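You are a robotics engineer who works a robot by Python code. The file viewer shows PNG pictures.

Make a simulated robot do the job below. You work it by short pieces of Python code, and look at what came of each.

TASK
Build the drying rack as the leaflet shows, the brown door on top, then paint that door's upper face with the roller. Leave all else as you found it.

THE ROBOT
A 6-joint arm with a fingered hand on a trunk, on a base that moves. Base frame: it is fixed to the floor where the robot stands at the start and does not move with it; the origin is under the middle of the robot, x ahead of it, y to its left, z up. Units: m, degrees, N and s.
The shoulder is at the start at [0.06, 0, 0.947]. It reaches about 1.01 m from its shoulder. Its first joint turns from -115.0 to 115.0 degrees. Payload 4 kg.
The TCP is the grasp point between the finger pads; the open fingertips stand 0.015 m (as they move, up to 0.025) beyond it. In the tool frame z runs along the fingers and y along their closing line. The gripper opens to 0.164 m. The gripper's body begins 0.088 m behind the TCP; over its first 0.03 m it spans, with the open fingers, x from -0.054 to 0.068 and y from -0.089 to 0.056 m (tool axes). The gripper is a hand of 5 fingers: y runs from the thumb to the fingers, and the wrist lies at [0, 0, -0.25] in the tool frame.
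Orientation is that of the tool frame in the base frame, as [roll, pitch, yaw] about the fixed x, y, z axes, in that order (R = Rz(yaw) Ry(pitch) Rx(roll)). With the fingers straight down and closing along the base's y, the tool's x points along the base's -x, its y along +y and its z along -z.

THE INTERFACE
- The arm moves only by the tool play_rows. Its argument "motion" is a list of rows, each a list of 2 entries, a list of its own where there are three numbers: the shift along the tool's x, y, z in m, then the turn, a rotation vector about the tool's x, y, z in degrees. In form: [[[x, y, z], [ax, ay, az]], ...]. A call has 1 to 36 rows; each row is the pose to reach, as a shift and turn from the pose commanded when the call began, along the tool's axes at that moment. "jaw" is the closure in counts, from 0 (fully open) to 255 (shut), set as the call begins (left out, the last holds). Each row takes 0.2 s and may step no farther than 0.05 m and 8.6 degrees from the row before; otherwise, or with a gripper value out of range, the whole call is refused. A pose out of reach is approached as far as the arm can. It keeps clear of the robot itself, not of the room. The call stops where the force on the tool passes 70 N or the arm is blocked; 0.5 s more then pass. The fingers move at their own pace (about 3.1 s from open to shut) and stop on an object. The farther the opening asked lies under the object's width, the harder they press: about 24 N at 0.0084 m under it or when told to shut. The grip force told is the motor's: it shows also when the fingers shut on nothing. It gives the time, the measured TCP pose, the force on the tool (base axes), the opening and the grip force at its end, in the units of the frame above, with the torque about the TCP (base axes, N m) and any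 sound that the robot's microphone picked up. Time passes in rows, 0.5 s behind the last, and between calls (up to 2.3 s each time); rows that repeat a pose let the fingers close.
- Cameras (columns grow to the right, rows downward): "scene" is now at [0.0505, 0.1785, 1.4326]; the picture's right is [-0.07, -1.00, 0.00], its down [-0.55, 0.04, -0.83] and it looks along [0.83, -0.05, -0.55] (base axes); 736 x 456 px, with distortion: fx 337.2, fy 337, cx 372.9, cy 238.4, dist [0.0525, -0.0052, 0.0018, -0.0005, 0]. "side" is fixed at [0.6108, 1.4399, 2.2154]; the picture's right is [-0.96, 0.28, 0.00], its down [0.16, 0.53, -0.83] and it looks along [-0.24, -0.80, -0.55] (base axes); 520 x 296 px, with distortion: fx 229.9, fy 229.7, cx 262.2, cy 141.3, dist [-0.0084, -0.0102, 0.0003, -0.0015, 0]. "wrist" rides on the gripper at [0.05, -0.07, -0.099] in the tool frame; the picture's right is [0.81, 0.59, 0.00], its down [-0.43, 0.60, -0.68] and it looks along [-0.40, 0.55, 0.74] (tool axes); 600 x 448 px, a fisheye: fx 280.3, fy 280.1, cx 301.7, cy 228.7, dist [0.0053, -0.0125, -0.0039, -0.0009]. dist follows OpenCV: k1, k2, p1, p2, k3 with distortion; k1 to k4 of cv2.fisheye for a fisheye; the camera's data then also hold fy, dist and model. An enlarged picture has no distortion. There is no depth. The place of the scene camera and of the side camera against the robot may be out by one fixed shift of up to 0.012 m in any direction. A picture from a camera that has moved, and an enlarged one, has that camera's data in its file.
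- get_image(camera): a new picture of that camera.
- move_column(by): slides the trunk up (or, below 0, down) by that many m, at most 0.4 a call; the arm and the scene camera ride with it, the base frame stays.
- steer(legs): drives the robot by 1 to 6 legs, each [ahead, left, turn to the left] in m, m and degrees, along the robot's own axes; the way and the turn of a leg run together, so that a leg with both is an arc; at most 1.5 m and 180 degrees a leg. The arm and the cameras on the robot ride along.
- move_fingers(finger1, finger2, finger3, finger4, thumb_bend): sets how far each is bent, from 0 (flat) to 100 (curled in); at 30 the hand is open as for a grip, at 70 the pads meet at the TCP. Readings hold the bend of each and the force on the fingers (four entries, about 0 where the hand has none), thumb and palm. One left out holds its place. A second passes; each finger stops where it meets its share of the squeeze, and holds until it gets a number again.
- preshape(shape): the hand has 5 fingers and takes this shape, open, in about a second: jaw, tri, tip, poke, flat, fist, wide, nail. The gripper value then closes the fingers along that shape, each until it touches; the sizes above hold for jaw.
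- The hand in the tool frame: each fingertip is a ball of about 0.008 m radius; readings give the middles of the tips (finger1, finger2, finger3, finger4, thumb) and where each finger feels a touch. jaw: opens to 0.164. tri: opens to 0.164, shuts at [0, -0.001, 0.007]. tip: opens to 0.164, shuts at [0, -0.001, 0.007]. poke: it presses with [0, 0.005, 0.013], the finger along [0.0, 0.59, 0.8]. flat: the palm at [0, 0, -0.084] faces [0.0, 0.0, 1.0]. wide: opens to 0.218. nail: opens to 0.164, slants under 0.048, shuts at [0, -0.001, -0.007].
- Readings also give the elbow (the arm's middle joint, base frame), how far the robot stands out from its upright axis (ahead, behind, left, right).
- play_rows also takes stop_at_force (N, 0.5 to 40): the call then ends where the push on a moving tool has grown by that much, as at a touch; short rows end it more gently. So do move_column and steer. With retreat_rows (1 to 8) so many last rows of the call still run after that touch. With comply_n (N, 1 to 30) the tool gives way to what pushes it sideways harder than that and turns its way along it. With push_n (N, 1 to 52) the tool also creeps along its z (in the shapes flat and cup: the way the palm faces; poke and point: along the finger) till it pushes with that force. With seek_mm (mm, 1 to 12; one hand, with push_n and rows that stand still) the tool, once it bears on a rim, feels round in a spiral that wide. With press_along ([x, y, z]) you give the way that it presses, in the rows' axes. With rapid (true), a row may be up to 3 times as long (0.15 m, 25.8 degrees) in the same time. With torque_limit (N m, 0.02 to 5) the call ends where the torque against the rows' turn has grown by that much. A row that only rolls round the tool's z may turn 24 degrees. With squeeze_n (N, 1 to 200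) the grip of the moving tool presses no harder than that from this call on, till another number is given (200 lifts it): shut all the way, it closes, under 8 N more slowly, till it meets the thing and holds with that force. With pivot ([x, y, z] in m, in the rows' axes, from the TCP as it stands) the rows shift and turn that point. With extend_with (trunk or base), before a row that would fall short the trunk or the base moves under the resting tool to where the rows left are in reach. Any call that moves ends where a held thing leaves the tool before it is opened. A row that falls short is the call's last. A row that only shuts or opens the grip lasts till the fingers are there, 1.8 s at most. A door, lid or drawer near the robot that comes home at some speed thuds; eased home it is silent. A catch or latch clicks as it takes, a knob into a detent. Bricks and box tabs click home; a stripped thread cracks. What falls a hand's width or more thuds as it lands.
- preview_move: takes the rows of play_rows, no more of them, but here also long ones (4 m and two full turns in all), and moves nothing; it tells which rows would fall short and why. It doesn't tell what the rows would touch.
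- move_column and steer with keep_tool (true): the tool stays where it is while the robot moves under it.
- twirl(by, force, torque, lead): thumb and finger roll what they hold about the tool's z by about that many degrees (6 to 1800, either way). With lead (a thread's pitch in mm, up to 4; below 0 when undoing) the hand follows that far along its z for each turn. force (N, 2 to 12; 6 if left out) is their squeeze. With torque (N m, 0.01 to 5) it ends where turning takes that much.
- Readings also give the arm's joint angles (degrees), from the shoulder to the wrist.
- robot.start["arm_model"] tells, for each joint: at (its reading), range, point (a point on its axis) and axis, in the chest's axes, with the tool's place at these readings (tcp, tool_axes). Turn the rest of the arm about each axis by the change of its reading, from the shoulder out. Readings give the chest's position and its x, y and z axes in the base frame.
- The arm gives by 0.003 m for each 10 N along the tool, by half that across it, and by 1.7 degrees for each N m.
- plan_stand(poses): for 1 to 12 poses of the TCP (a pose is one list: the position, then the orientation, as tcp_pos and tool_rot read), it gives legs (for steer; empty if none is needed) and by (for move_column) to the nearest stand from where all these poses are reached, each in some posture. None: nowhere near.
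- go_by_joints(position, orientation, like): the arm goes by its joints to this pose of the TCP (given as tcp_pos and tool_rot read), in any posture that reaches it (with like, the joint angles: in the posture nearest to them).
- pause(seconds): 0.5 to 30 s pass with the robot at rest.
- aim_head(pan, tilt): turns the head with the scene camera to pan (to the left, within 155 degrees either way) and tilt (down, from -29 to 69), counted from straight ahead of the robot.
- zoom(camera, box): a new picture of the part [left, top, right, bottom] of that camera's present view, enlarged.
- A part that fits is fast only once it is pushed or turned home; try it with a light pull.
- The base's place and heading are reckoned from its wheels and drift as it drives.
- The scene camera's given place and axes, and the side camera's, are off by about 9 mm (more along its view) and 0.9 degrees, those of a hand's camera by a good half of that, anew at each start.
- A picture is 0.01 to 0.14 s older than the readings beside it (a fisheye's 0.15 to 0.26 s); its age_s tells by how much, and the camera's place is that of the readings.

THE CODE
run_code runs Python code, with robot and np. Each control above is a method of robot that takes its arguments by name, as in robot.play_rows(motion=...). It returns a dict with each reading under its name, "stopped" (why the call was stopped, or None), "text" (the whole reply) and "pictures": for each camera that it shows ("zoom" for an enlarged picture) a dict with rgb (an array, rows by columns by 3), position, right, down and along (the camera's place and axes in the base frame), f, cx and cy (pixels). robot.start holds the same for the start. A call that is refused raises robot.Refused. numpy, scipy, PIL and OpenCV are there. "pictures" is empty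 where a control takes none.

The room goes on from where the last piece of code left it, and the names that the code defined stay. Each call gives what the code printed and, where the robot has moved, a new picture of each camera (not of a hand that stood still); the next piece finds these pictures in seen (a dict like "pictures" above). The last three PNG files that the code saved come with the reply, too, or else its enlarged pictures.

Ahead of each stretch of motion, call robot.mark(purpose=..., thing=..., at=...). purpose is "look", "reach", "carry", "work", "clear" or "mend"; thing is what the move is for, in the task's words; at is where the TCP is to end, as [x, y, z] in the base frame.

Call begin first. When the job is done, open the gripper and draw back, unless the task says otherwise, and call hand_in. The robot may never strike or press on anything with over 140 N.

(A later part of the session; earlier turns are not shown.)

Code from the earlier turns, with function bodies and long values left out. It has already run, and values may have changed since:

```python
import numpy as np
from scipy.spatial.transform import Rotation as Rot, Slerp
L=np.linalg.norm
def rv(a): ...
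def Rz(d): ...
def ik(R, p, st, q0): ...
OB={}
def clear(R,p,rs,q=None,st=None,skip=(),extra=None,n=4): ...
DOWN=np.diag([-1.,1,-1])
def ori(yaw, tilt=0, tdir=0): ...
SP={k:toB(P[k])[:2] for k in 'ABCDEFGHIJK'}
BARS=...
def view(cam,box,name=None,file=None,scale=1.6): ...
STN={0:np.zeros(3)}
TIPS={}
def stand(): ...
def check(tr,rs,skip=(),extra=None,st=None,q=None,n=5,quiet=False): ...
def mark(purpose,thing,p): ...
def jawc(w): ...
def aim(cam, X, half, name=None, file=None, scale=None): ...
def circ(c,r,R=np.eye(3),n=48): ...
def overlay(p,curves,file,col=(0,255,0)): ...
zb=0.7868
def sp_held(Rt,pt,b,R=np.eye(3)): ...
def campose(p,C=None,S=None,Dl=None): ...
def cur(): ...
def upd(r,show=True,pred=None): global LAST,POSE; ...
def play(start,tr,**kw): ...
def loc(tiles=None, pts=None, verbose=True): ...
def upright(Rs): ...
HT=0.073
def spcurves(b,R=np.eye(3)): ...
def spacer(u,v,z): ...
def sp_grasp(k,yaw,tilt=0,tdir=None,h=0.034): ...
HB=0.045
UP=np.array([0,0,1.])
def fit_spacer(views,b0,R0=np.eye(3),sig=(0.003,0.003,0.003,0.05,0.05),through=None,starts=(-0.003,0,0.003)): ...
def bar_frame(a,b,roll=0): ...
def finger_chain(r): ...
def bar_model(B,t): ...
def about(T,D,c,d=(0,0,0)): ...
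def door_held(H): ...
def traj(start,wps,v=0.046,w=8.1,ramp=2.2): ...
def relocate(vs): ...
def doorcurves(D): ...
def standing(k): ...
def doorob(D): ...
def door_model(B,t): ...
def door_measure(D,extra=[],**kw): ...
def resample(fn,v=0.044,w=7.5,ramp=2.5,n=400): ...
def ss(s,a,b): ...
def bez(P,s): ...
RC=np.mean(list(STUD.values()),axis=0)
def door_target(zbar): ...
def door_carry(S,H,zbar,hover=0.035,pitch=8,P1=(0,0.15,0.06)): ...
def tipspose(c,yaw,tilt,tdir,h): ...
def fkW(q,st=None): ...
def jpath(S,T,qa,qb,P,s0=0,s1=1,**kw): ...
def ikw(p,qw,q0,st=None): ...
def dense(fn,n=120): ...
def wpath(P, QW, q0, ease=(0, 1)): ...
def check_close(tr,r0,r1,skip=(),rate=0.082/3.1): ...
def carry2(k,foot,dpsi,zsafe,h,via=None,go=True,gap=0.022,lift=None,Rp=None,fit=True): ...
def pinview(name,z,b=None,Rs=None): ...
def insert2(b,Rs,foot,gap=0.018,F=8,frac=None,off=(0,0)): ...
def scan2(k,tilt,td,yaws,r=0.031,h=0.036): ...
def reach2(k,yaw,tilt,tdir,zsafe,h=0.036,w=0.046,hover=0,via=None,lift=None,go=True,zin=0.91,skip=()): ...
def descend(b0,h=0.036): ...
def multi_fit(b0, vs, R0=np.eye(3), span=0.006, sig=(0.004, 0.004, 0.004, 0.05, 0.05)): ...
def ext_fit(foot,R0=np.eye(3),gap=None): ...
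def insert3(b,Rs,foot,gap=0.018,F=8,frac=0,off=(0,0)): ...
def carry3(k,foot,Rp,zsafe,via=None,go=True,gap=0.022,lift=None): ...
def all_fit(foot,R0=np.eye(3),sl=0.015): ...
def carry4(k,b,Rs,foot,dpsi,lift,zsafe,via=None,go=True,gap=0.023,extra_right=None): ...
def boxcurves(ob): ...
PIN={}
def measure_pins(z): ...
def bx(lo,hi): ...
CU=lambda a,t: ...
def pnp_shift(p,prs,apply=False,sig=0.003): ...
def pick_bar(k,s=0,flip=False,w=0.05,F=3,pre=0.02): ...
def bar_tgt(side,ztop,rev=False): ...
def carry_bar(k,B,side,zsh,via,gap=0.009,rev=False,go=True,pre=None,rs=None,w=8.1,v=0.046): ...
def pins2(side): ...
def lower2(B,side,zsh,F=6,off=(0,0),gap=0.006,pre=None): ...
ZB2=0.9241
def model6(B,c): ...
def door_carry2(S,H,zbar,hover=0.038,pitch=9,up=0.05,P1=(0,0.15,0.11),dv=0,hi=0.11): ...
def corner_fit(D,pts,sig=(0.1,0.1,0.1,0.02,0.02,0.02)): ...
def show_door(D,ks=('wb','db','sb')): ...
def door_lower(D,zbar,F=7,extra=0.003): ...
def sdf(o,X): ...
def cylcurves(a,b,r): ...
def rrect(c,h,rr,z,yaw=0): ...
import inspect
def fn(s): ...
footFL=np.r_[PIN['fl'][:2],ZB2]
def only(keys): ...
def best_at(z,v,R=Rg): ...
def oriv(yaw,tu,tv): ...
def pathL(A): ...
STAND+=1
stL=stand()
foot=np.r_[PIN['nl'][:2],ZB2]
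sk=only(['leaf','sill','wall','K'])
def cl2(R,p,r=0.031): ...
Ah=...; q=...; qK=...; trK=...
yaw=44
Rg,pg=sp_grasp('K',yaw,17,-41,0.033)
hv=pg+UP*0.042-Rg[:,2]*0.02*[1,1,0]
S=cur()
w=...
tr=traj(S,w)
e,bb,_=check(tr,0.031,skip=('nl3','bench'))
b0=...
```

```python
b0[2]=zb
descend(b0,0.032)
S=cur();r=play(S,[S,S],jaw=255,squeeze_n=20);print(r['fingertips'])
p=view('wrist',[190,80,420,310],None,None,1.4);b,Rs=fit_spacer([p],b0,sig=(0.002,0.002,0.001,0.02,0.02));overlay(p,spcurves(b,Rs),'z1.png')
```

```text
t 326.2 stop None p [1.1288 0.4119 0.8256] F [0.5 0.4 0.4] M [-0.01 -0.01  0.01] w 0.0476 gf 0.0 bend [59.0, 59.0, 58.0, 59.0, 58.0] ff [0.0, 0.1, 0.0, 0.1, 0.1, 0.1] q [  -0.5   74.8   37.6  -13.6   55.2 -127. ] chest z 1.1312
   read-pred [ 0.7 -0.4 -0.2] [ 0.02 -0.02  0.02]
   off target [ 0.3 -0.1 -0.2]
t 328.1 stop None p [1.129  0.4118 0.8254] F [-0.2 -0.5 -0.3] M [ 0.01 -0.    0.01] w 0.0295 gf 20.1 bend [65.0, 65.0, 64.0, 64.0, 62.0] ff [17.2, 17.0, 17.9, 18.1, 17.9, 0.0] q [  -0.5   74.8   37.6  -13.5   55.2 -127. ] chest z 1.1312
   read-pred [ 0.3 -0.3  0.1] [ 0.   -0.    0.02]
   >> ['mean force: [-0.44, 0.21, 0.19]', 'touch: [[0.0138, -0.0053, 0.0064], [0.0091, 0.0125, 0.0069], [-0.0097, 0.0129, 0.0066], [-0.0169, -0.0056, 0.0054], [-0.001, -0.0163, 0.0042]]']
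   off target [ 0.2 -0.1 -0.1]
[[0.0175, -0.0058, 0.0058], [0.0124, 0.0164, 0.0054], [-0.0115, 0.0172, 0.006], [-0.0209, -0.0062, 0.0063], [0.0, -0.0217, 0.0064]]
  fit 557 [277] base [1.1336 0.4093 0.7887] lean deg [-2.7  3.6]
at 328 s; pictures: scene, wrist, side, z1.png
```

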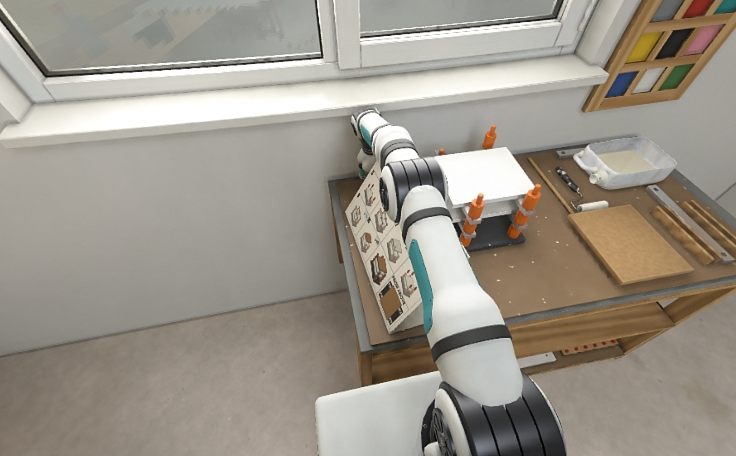

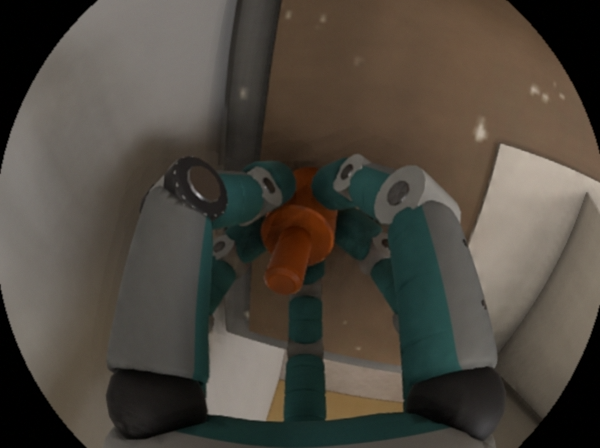

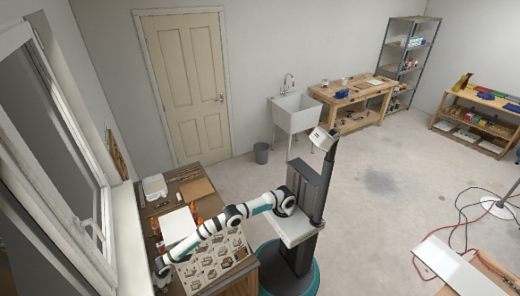

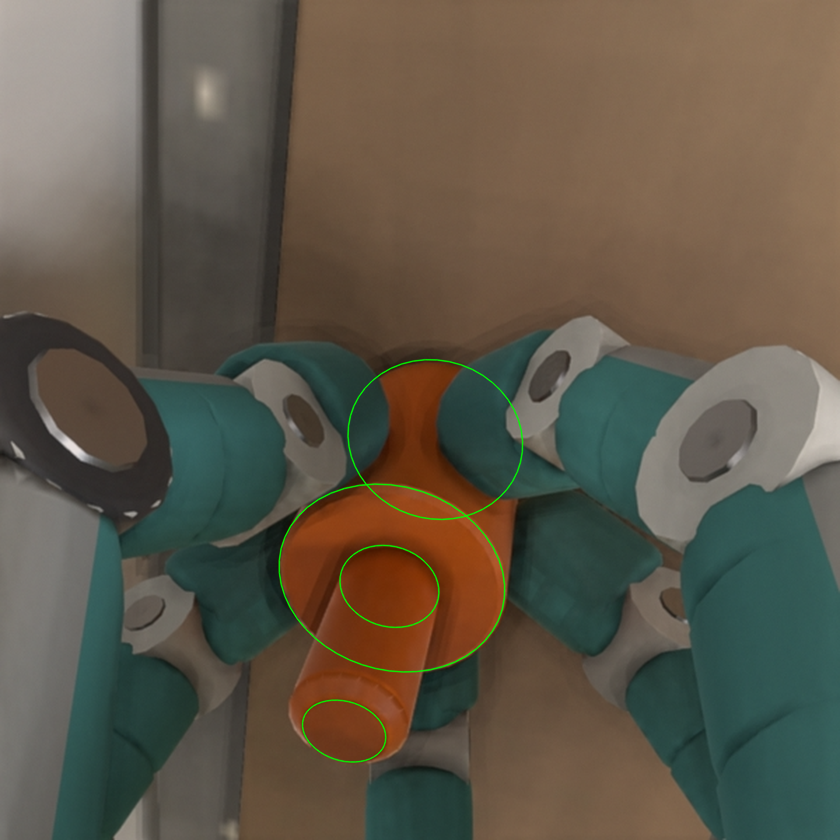

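```python
HG=0.0315
S=cur();foot=footFL;c=S[1]+S[0][:,2]*0.007
Rs1=rv(Rot.from_matrix(upright(Rs)).as_rotvec()*-1.15)
bb0=c-Rs1[:,2]*HG+[0.001,0,0];hb=(bb0-S[1])@S[0];ex=sp_held(*S,bb0)
ob=OB.pop('K')
for dpsi in (0,6,12):
    Rp=Rz(dpsi)@upright(Rs1)@S[0];hov=foot+UP*0.023-Rp@hb
    print(dpsi,Rp[:,2],[clear(Rp,hov+UP*d,r_,extra=None)[:2] for d,r_ in [(-0.023,0.029),(0,0.022),(0.015,0.022),(0.03,0.022)]])
OB['K']=ob
```

```text
0 [ 0.1691 -0.121  -0.9781] [[(0.0015, 'door2', 't2'), (0.0168, 'bl2', 't2')], [(0.0157, 'sill', 'f4'), (0.0262, 'door2', 't2')], [(0.0114, 'sill', 'f4'), (0.0411, 'door2', 't2')], [(0.0101, 'sill', 'f4'), (0.056, 'door2', 't2')]]
6 [ 0.1808 -0.1026 -0.9781] [[(0.0015, 'door2', 't2'), (0.0168, 'bl2', 't2')], [(0.0189, 'sill', 'f4'), (0.0261, 'door2', 't2')], [(0.0144, 'sill', 'f4'), (0.041, 'door2', 't2')], [(0.0132, 'sill', 'f4'), (0.056, 'door2', 't2')]]
12 [ 0.1906 -0.0832 -0.9781] [[(0.0015, 'door2', 't2'), (0.0168, 'bl2', 't2')], [(0.0192, 'sill', 'f5'), (0.0261, 'door2', 't2')], [(0.0153, 'sill', 'f5'), (0.041, 'door2', 't2')], [(0.0153, 'sill', 'f5'), (0.056, 'door2', 't2')]]
at 328 s; pictures: none, as the robot has not moved
```

```python
Rp=upright(Rs1)@S[0];hov=foot+UP*0.023-Rp@hb
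w=[(None,S[1]+[-0.004,0.004,0.035],0.012,0.025),(ori(40,18,-39),[1.114,0.465,0.895],0.02,0.035),(ori(36,19,-42),[1.075,0.513,0.955],0.04),(Rp,[1.025,0.50,1.125],0.07),(Rp,[1.035,0.29,1.125],0.06),(Rp,np.r_[hov[:2]+[-0.003,0],1.035],0.025),(Rp,hov,0,0.025)]
tr=traj(S,w);ob=OB.pop('K')
e,bb,_=check(tr,0.022,extra=ex,skip=('bench',))
if e<0.5 and bb[0][0]>0.005:
    SP.pop('K');mark('carry','spacer',hov-UP*0.023);r=play(S,tr);loc()
    if not r['stopped']: b,Rs=all_fit(foot)
else: OB['K']=ob
```

```text
23 rows; ik err 0.0 qmin [  -9.   38.   38.  -17.   55. -148.] qmax [  15.   75.   63.   -4.   73. -110.] dq 5.0 
   [(0.0101, 'fl2', 'held', 22), (0.0114, 'sill', 'f4', 20), (0.0124, 'leaf', 'body', 3), (0.0203, 'wall', 'f4', 0), (0.0205, 'door2', 'held', 22)]
t 333.8 stop None p [1.0749 0.2289 0.9863] F [ 0.4 -0.3 -0.2] M [-0.02  0.01  0.  ] w 0.0295 gf 20.6 bend [65.0, 65.0, 64.0, 63.0, 62.0] ff [16.4, 16.6, 17.8, 20.1, 17.9, 0.1] q [  15.3   57.8   44.9   -4.7   65.9 -147.8] chest z 1.1306
   read-pred [-1.8  0.2  1.8] [-0.35 -0.07 -0.03]
   >> ['touch: [[0.0128, -0.005, 0.006], [0.0089, 0.0121, 0.0065], [-0.0103, 0.0127, 0.0071], [-0.0167, -0.0056, 0.0042], [-0.0017, -0.0179, 0.0051]]']
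   off target [-0.8  0.   0.7]
   loc 1 specks rms 0.58 delta [-2.4  0.8 -0.1] [ 0.03  0.03 -0.01] sd [0.7 0.6 1.5] p [1.0725 0.2297 0.9863]
  fit 848 [284, 32, 120] base [1.0754 0.2299 0.9496] lean deg [ 0.6 -0.6]
  tips-foot [-2.9  1.3 25.2] fit-foot [-2.5  1.8 25.5]
at 334 s; pictures: scene, wrist, side, z1.png, z2.png, z3.png
```

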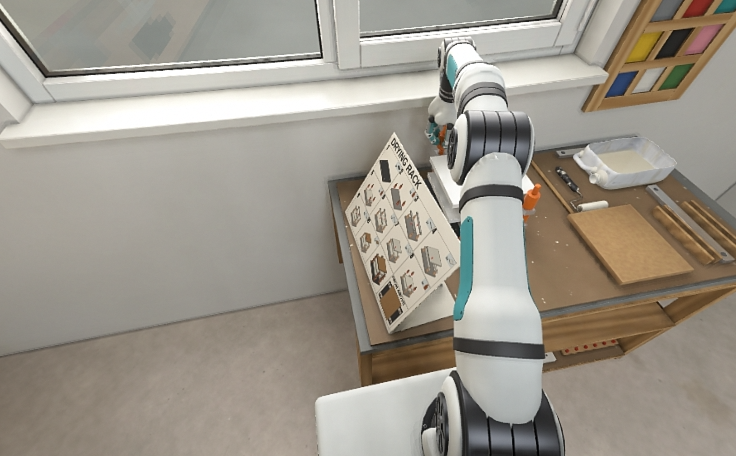

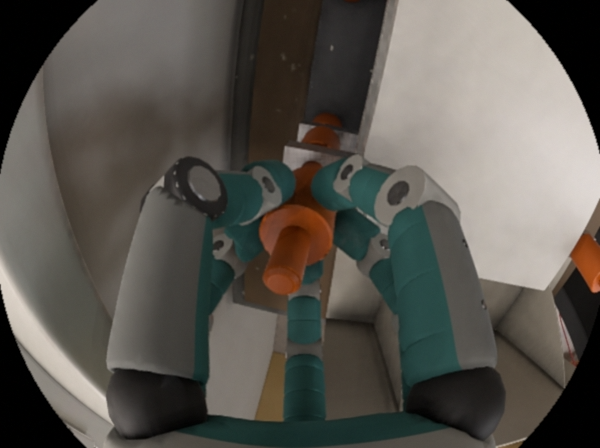

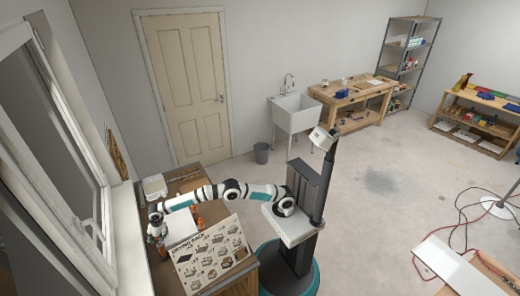

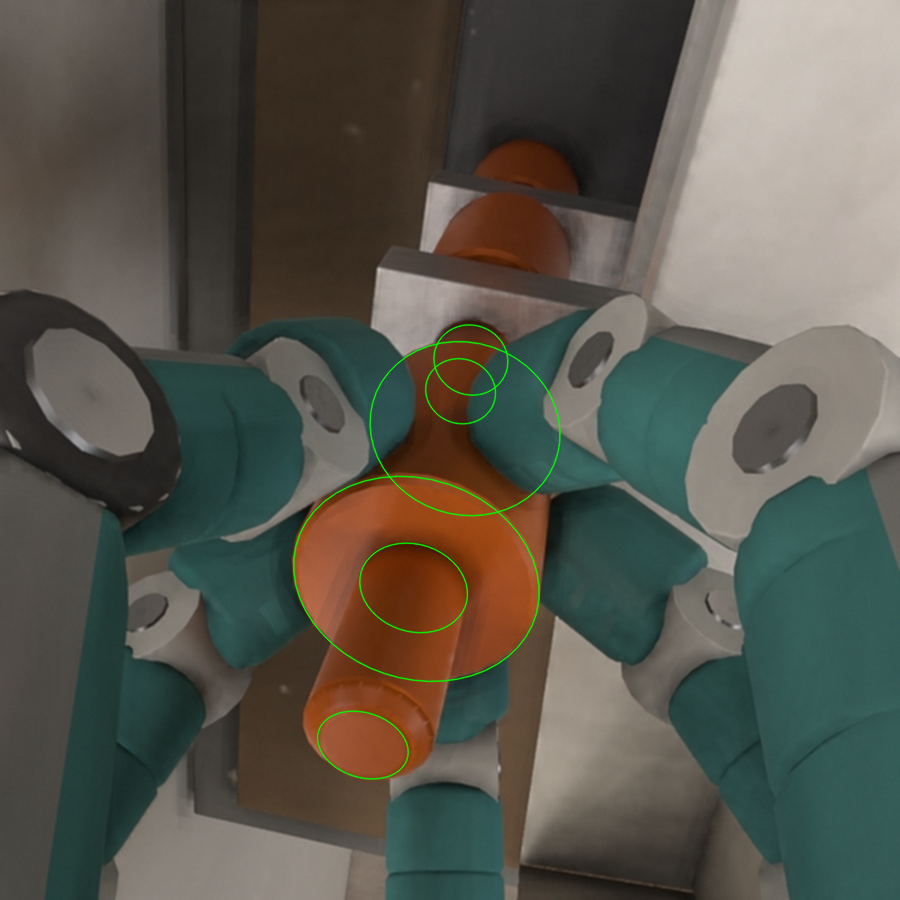

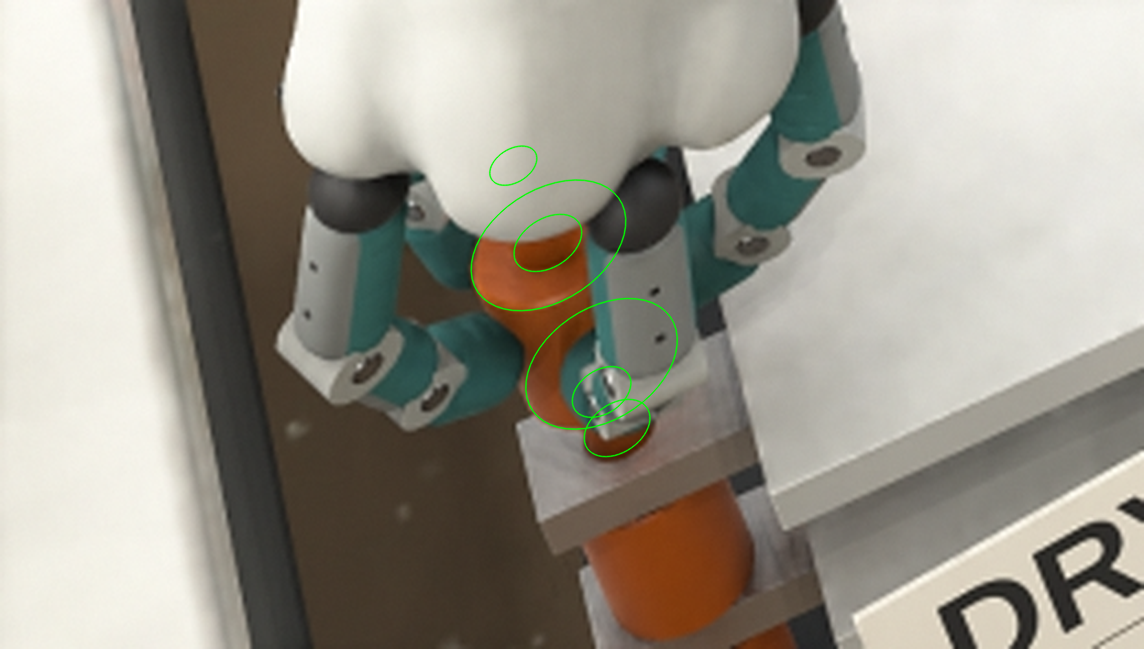

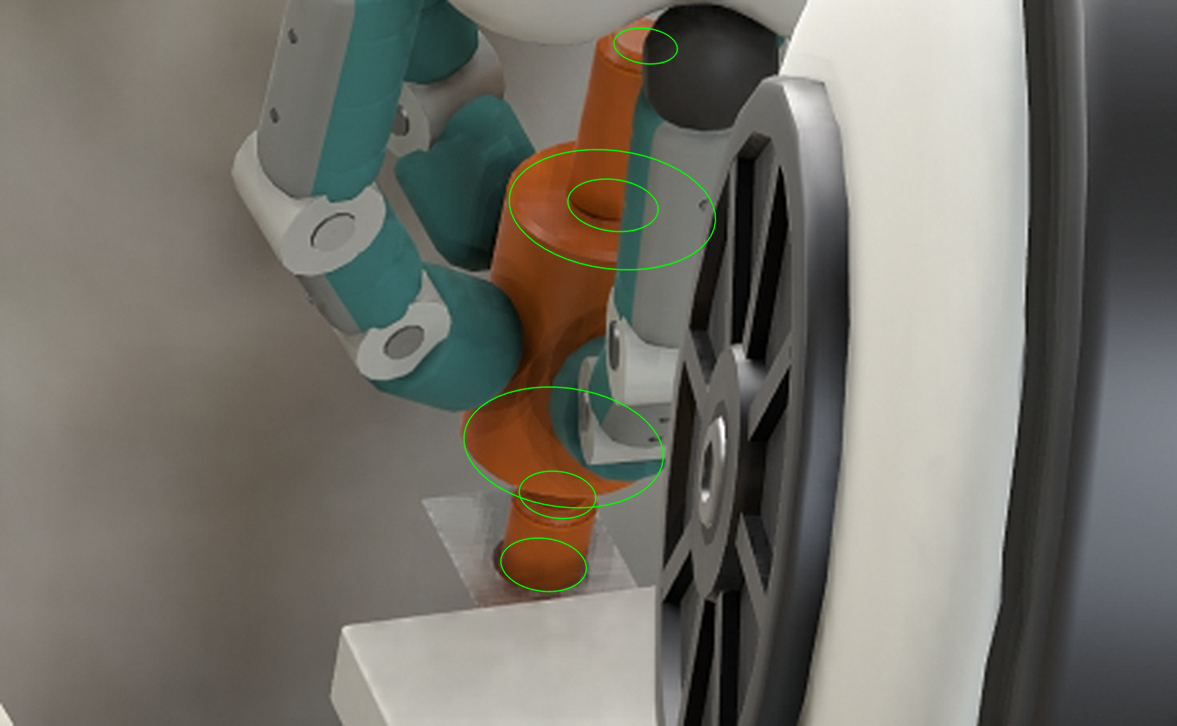

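```python
insert3(b,Rs,foot,off=(-0.0013,0))
X=foot+UP*0.03;cs=spcurves(foot)
overlay(aim('side',X,0.15),cs,'z2.png');overlay(aim('scene',X,0.1),cs,'z3.png')
```

```text
t 336.0 stop None p [1.0772 0.2276 0.9613] F [-0.3  0.7  6.9] M [-0.05 -0.02  0.02] w 0.0295 gf 19.9 bend [65.0, 65.0, 64.0, 63.0, 62.0] ff [17.3, 17.0, 18.3, 20.2, 17.9, 0.1] q [  15.4   60.    44.7   -4.8   63.7 -147.7] chest z 1.1301
   >> ['touch: [[0.0128, -0.0048, 0.0056], [0.0087, 0.0112, 0.007], [-0.0091, 0.0131, 0.0071], [-0.0165, -0.0057, 0.0048], [-0.0011, -0.0184, 0.0048]]']
   off target [ 3.5 -0.3  4.6]
   loc 1 specks rms 0.47 delta [-2.2  0.4 -0.1] [ 0.01  0.03 -0.01] sd [0.6 0.5 1.5] p [1.075  0.2279 0.9613]
   above seat mm [1.3 0.  0.5]
at 336 s; pictures: scene, wrist, side, z2.png, z3.png
```

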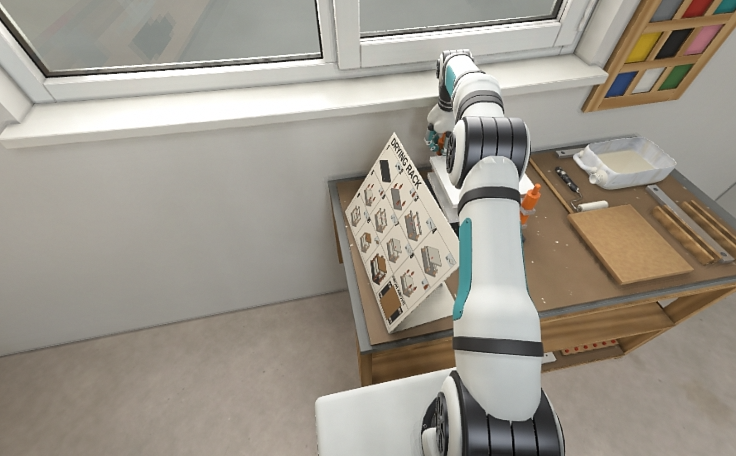

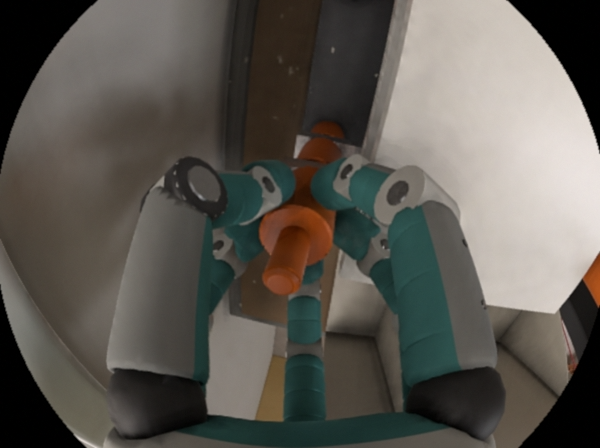

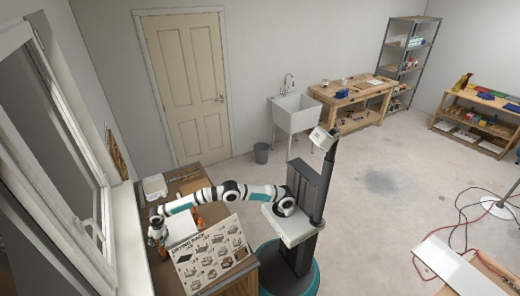

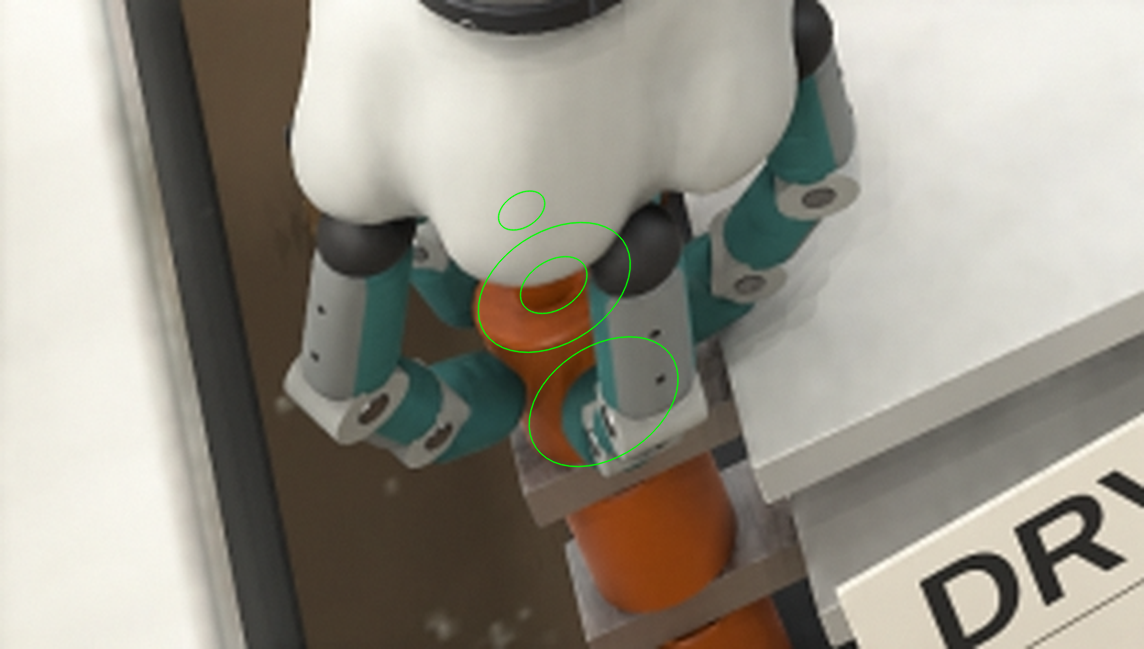

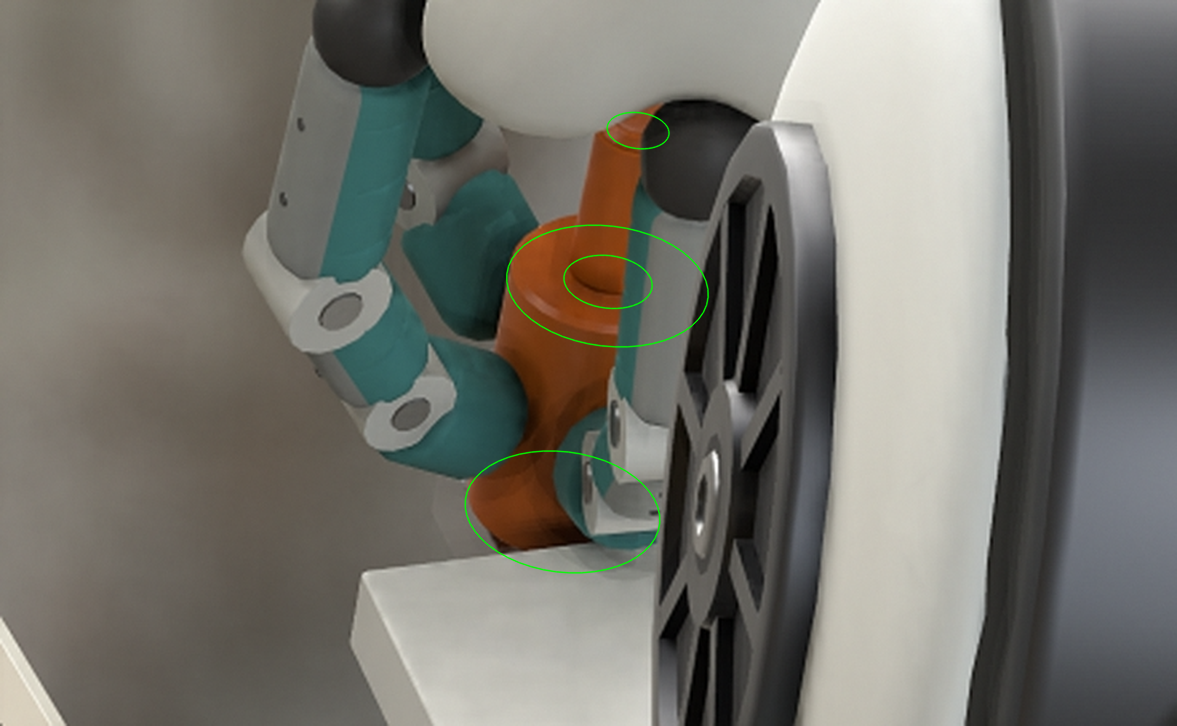

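```python
OB['fl3']=spacer(footFL[0],footFL[1],ZB2)
import types
g={k:v for k,v in globals().items() if not k.startswith('_')}
print([k for k,v in g.items() if isinstance(v,types.FunctionType)])
print([(k,type(v).__name__,len(v) if hasattr(v,'__len__') else '') for k,v in g.items() if isinstance(v,(list,dict)) ])
import dis
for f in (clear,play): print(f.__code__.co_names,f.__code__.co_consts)
```

```text
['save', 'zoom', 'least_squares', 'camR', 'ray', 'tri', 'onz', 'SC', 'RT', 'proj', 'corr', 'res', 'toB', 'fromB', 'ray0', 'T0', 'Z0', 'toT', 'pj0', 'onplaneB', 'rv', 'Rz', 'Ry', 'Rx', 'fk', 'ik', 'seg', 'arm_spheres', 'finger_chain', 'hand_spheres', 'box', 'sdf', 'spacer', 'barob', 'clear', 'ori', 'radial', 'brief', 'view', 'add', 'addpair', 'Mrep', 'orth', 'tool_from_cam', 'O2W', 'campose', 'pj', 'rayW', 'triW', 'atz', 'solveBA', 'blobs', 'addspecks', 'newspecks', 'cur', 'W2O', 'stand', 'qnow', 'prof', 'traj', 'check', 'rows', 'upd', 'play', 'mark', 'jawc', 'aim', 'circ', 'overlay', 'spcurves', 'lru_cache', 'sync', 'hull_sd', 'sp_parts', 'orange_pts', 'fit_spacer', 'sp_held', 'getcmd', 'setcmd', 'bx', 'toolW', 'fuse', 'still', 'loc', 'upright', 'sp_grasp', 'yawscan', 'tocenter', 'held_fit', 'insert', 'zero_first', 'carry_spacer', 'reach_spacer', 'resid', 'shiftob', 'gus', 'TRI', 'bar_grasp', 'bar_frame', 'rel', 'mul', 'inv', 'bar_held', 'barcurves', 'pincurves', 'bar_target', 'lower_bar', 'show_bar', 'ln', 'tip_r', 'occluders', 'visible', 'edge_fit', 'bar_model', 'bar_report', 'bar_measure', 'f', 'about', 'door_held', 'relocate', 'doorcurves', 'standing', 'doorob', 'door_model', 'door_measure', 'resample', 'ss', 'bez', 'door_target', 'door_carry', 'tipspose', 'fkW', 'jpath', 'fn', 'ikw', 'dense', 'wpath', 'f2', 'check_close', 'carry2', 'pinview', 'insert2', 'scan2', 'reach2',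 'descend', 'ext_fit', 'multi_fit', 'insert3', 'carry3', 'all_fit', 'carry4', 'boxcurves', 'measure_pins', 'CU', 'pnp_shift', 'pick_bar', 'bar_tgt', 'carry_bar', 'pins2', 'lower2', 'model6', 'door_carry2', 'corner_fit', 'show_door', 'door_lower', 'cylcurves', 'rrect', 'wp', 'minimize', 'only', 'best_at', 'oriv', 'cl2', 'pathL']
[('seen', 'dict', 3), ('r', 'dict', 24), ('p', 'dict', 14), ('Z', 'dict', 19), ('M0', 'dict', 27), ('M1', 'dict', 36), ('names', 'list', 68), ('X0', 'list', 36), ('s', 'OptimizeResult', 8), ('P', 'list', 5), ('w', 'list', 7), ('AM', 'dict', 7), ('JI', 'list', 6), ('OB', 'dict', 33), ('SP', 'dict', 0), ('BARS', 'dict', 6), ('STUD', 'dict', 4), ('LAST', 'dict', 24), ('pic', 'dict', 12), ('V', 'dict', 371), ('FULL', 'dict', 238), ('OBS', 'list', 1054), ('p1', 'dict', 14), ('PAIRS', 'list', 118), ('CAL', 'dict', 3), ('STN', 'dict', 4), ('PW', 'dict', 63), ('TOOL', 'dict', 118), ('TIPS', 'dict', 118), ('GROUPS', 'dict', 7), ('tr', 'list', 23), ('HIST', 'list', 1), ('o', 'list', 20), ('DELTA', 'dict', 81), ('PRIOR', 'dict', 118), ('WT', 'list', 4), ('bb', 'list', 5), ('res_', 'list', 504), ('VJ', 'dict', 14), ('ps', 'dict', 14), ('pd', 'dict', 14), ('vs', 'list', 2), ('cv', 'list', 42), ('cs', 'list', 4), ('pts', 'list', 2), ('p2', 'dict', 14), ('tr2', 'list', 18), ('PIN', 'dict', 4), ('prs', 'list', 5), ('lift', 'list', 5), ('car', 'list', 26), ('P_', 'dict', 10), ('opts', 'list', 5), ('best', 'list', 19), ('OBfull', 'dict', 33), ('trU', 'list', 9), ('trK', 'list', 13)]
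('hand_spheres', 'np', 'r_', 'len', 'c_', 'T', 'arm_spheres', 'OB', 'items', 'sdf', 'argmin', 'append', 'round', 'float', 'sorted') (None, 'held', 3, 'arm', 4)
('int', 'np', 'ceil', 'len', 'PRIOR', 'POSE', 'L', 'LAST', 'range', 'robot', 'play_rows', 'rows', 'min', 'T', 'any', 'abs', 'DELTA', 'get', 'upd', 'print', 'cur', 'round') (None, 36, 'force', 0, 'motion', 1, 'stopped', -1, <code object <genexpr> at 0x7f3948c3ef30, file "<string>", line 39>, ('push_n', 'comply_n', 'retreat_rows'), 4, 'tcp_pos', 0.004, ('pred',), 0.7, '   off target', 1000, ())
at 336 s; pictures: none, as the robot has not moved
```

```python
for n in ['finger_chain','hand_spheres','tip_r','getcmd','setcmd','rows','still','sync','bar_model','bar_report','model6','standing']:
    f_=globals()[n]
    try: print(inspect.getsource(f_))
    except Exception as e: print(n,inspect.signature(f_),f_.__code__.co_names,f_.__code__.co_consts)
np.set_printoptions(precision=4,suppress=True)
for r_ in (0.008,0.0225,0.03,0.04,0.05,0.09,0.118): print(r_,np.array(finger_chain(r_)).round(4).tolist())
print(BARS)
T=TIPS[list(TIPS)[0]];print(T)
seenb=sorted({(round(float(np.hypot(*np.array(t)[4][:2])),3),round(float(np.array(t)[4][2]),4)) for t in TIPS.values()});print(seenb)
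seenb=sorted({tuple(np.round(np.array(t)[0],3)) for t in TIPS.values()});print(np.array(seenb).tolist())
```

```text
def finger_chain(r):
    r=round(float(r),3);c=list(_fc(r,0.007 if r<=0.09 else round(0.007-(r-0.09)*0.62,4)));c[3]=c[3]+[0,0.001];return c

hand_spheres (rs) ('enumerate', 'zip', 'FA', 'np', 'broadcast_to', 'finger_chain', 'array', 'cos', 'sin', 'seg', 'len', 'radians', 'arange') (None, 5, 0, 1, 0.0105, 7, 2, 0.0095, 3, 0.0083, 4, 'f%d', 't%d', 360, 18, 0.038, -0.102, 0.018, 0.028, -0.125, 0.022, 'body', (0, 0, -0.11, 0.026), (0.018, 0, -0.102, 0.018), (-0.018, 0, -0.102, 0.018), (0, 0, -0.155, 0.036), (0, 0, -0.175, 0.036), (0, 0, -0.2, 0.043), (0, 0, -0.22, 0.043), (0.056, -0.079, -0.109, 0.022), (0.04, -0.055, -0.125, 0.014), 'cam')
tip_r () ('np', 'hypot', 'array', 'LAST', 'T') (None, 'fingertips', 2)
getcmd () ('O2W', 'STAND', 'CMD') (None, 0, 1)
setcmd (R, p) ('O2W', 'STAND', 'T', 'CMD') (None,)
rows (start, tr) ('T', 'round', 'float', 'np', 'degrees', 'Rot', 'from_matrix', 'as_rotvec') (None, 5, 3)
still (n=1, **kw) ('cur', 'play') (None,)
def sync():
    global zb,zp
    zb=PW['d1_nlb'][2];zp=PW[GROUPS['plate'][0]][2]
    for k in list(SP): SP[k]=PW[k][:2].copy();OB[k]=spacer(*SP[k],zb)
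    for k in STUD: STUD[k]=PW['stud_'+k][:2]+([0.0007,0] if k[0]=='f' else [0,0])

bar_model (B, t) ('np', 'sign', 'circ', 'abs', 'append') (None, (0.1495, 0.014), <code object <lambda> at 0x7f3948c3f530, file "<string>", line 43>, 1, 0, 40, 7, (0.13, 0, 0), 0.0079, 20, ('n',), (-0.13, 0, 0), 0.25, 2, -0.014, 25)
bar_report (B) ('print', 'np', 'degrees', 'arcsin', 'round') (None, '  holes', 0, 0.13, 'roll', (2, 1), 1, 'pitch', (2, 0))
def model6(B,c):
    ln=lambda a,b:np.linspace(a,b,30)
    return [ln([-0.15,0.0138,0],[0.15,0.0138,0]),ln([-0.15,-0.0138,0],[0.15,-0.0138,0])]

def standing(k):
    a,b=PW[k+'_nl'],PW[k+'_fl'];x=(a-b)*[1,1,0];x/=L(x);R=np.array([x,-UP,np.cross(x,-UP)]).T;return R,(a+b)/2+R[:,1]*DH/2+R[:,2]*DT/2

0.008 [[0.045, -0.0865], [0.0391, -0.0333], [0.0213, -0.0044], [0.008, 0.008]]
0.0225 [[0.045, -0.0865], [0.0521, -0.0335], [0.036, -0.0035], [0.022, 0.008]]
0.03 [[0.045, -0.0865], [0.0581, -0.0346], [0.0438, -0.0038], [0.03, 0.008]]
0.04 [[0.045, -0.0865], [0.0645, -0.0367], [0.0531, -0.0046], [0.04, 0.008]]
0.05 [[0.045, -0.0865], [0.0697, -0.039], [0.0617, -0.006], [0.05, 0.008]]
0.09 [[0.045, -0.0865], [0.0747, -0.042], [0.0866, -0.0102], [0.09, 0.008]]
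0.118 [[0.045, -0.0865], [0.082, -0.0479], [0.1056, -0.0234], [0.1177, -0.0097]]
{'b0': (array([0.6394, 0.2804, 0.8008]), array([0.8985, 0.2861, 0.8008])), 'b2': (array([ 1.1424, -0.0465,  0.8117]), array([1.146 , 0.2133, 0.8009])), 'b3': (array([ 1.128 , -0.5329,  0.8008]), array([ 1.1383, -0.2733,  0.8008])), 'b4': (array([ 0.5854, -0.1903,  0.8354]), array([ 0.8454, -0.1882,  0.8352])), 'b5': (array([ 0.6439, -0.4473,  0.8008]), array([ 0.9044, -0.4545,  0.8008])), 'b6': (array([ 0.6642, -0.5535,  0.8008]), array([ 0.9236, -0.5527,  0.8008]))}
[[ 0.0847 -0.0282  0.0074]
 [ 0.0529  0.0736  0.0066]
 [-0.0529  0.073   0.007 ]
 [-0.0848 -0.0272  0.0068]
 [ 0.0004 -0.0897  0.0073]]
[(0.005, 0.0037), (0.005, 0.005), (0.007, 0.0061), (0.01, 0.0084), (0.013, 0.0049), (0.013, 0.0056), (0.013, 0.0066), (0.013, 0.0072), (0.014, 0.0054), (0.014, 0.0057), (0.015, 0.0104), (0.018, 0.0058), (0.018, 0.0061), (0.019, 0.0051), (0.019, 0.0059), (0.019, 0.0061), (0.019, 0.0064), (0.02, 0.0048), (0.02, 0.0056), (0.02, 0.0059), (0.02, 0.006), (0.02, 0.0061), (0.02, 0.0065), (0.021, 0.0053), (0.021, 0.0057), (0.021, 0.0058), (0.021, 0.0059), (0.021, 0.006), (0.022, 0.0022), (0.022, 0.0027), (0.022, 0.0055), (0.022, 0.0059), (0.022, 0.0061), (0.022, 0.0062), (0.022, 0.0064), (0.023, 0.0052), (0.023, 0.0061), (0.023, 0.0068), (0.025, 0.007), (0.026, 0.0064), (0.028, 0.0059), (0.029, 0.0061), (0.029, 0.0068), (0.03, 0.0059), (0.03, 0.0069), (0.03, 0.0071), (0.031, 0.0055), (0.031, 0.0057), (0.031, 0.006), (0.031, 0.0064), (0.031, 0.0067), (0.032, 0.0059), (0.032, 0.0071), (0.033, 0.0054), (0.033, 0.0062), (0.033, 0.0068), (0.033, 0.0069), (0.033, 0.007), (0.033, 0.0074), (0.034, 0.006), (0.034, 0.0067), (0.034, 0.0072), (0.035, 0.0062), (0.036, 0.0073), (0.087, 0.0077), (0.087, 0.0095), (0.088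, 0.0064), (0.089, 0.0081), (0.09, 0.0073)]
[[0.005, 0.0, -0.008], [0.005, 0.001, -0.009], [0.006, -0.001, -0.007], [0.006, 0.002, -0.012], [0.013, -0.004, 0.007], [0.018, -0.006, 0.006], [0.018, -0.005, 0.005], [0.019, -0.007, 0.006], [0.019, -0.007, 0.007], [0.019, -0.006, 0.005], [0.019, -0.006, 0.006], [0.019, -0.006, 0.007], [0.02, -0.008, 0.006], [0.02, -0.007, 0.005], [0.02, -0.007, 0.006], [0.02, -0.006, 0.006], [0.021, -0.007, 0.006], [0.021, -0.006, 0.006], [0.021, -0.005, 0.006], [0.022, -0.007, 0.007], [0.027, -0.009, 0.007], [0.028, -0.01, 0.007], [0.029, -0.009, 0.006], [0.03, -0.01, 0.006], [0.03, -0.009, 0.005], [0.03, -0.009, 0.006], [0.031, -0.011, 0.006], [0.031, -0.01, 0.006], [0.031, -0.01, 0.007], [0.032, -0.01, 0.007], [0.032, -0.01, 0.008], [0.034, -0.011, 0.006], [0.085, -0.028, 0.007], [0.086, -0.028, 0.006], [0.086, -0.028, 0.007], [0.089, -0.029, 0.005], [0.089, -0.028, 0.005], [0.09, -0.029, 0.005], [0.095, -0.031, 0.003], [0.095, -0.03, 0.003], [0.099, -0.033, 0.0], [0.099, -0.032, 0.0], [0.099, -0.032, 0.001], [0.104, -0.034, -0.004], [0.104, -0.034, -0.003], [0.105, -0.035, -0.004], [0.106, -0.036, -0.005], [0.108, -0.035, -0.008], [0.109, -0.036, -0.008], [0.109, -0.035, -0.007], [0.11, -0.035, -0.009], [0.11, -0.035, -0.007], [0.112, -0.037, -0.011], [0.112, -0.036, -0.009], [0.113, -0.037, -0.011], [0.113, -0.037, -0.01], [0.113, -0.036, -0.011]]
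at 336 s; pictures: none, as the robot has not moved
```

```python
stR=(0.273,-0.15,0.0,1.13)
b2r=lambda b:0.09-(b-30)*0.00205
r2b=lambda r:30+(0.09-r)/0.00205
def four_grasp(k,s,dz=0.009):
    a,b=map(np.array,BARS[k]);x=(b-a)/L(b-a);c=(a+b)/2+x*s
    R=Rz(np.degrees(np.arctan2(x[1],x[0]))-90)@DOWN
    return R,c+UP*(dz-0.014)-R[:,2]*0.007
RS4=[0.031,0.048,0.048,0.031,0.118]
for s in (0.076,0.08,0.084,0.088):
    R,p=four_grasp('b5',s);q,e=ik(R,p,stR,[20,40,90,0,45,0]);print(s,p.round(4),q.round(0),clear(R,p,RS4,q,stR,skip=('bench',))[:5])
# placing on the right pins
for side in 'rl':
    c=(PIN['n'+side]+PIN['f'+side])/2
    for sg,yaw in((1,-90),(-1,90)):
        p=np.array([c[0]+sg*0.082,c[1],0.985+0.04]);q,e=ik(ori(yaw),p,stR,[-20,40,70,0,70,-90-yaw+20]);print(side,yaw,q.round(0),round(e,2))
```

```text
0.076 [ 0.8502 -0.453   0.8028] [ 30.  51.  87.  -0.  43. -29.] [(-0.0033, 'hold2', 'f4'), (-0.0005, 'hold1', 'f1'), (0.0034, 'b5', 't5'), (0.0155, 'tray', 'f2')]
0.08 [ 0.8542 -0.4531  0.8028] [ 30.  51.  86.  -0.  43. -29.] [(0.0006, 'hold2', 'f4'), (0.0033, 'hold1', 'f1'), (0.0034, 'b5', 't5'), (0.0116, 'tray', 'f2')]
0.084 [ 0.8582 -0.4532  0.8028] [ 30.  52.  85.  -0.  43. -28.] [(0.0034, 'b5', 't5'), (0.0043, 'hold2', 'f4'), (0.0072, 'hold1', 'f1'), (0.0077, 'tray', 'f2')]
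0.088 [ 0.8622 -0.4533  0.8028] [ 30.  52.  84.  -0.  44. -28.] [(0.0034, 'b5', 't5'), (0.0038, 'tray', 'f2'), (0.0081, 'hold2', 'f4'), (0.0112, 'hold1', 'f1')]
r -90 [-18.  58.  39.   0.  81.  18.] 6.12
r 90 [ -23.   29.   88.    0.   63. -157.] 0.0
l -90 [-28.  67.  24.   0.  81.  28.] 28.69
l 90 [ -35.   41.   69.    0.   71. -145.] 0.0
at 336 s; pictures: none, as the robot has not moved
```

```python
S=cur();Sc=(S[0],S[1]+[-0.0013,0,-0.0045]);S1=(S[0],S[1]+[0,0,0.002])
Apre=(oriv(-40,5,0),np.array([0.90,0.17,1.07]))
trU=traj(S1,[(None,S1[1]+[-0.002,0.001,0.024],0.012,0.025),(None,S1[1]+[-0.010,0.004,0.062],0.012,0.03),(Apre[0],Apre[1],0)])
e,bb,_=check(trU,0.029,skip=('fl3','door2'));print(min(clear(*T,0.029,skip=only(['fl3']))[0] for T in trU))
mark('clear','spacer',Apre[1])
r=play(Sc,[S1,S1],jaw=jawc(0.043));print(r['grip_width'],r['finger forces'])
if max(r['finger forces'])<1.5 and e<0.5 and bb[0][0]>0.004:
    r=play(S1,trU);loc()
    X=footFL+UP*0.03;vs=[aim('side',X,0.15),aim('scene',X,0.1)]
    b,R=fit_spacer(vs,footFL,sig=(0.002,0.002,0.002,0.02,0.02),starts=(0,));print((b-footFL)*1000)
    overlay(vs[0],spcurves(footFL),'z2.png')
    if not r['stopped'] and abs(b[2]-ZB2)<0.003:
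        mark('reach','bar',[0.86,-0.453,0.803])
        r=robot.steer(legs=[[-0.002,-0.605,0.0]])
        STAND+=1;STN[STAND]=STN[STAND-1].copy();upd(r);print(stand(),r['trunk travel left (down, up)'])
```

```text
17 rows; ik err 0.0 qmin [  15.   32.   45.   -5.   64. -148.] qmax [ 27.  59.  77.   2.  68. -78.] dq 7.0 
   [(0.0119, 'sill', 'f4', 2), (0.0207, 'fl2', 't3', 0), (0.0227, 'bl2', 't2', 0), (0.0677, 'wall', 'f4', 0), (0.0678, 'door1', 't2', 0)]
(0.0024, 'fl3', 't4')
t 336.9 stop None p [1.0776 0.2273 0.964 ] F [ 0.3  0.1 -0.3] M [ 0.01 -0.01 -0.01] w 0.0354 gf 0.1 bend [64.0, 63.0, 62.0, 62.0, 61.0] ff [0.2, 0.3, 0.3, 0.2, 0.2, 0.0] q [  15.4   60.4   43.7   -4.8   64.5 -147.8] chest z 1.1305
   >> ['touch: [-, [0.0086, 0.0119, 0.0072], -, -, -]']
   off target [ 2.6 -0.6  0.7]
0.0354 [0.2, 0.3, 0.3, 0.2, 0.2, 0.0]
t 340.8 stop None p [0.9028 0.1687 1.0709] F [-0.2 -0.3 -0.6] M [-0.03  0.01 -0.01] w 0.0456 gf 0.1 bend [59.0, 59.0, 60.0, 60.0, 59.0] ff [0.0, 0.0, 0.1, 0.0, 0.0, 0.0] q [ 27.5  32.2  75.7   2.7  67.9 -78.7] chest z 1.1295
   read-pred [ 0.4 -0.9 -0.1] [0.21 0.06 0.28]
   off target [ 2.8 -1.3  0.9]
   loc 4 specks rms 0.44 delta [-0.7  0.3  0.1] [-0.1  -0.03  0.41] sd [0.8 0.8 0.9] p [0.9021 0.169  1.071 ]
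  fit 655 [79, 257] base [1.078  0.2289 0.9258] lean deg [ 0.7 -0.8]
[0.1356 0.783  1.6898]
t 344.2 stop None p [ 0.9045 -0.4229  1.0708] F [-0.1  0.4  0.4] M [0. 0. 0.] w 0.0456 gf 0.1 bend [59.0, 59.0, 60.0, 60.0, 59.0] ff [0.0, 0.0, 0.0, 0.1, 0.0, 0.0] q [ 27.5  32.2  75.7   2.7  68.  -78.8] chest z 1.1292
(np.float64(0.2766546679074596), np.float64(-0.13944747961577705), np.float64(-0.00015306490512773045), np.float64(1.1292)) [-0.658, 0.332]
at 344 s; pictures: scene, wrist, side, z2.png
```

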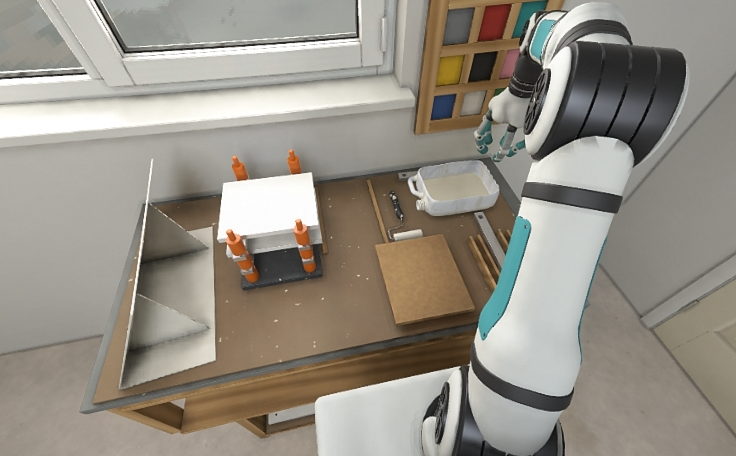

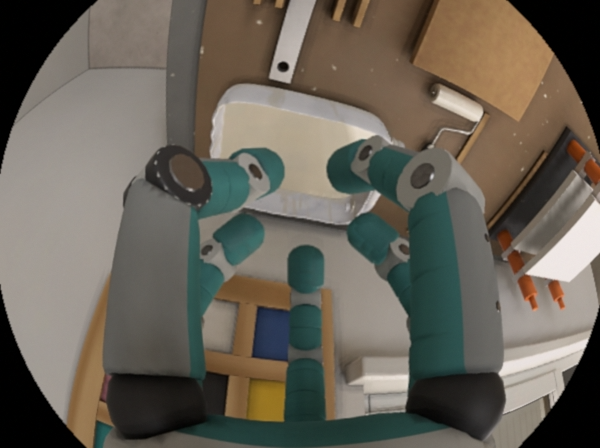

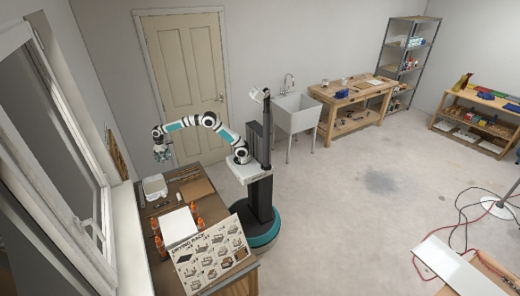

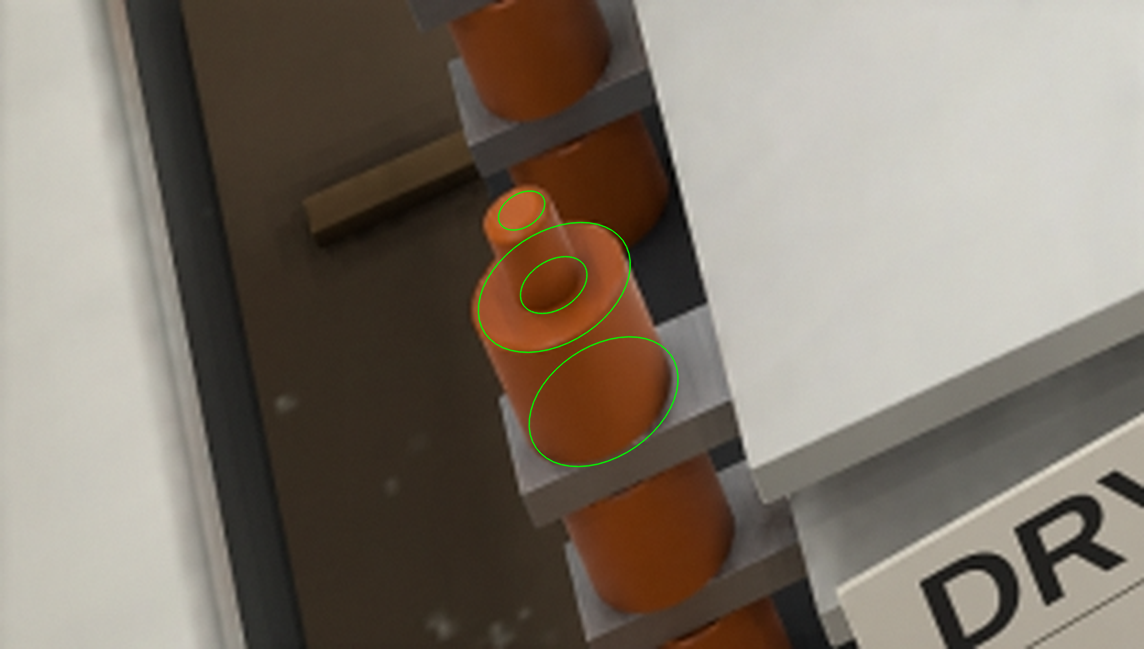

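```python
aim('scene',np.array([0.72,0.06,zb]),0.2,'r4a');aim('scene',np.array([1.0,-0.08,zb]),0.2,'r4b');aim('scene',np.array([1.08,0.36,zb]),0.14,'r4c')
relocate(['r4a','r4b','r4c']);loc()
PIN2=dict(PIN)
measure_pins(ZB2+0.0005);print(PIN)
cs=sum([[circ(PIN[n],0.005),circ(PIN[n]-UP*(HT-HB),0.016)] for n in PIN],[])
overlay(aim('scene',np.r_[RC,0.98],0.25),cs,'z1.png');overlay(aim('side',np.r_[RC,0.98],0.22),cs,'z2.png')
B5=bar_frame(*BARS['b5'])
p=view('wrist',[180,0,400,170],None,None,1.5);overlay(p,[c@B5[0].T+B5[1] for c in bar_model(B5,campose(p)[1])]+sum([boxcurves(o) for o in OB['hold1'][1]+OB['hold2'][1]],[]),'z3.png')
```

```text
stand 4 16 rms 0.42 [4.1 3.1] 0.52 [ 0.2738 -0.1408  0.0894  1.1292]
   loc 7 specks rms 0.43 delta [-0.9 -0.8  0.1] [ 0.03  0.   -0.05] sd [1.  0.9 1.1] p [ 0.9011 -0.4241  1.071 ]
  fit 585 [108, 225] base [0.8189 0.2274 0.9245] lean deg [-0.1 -0.1]
nl [-0.3  0.6 -0.1]
  fit 665 [117, 265] base [0.8196 0.0768 0.9247] lean deg [-0.2 -0.2]
nr [-0.1 -0.1  0.1]
  fit 457 [73, 197] base [1.0792 0.2277 0.925 ] lean deg [-0.1 -0.3]
fl [ 0.2 -0.   0.4]
  fit 582 [114, 226] base [1.0792 0.0792 0.9249] lean deg [-0.4 -0.4]
fr [-0.4  1.4  0.3]
{'nl': array([0.8187, 0.2273, 0.9975]), 'nr': array([0.8194, 0.0765, 0.9977]), 'fl': array([1.079 , 0.2273, 0.998 ]), 'fr': array([1.0787, 0.0787, 0.9979])}
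at 344 s; pictures: z1.png, z2.png, z3.png
```

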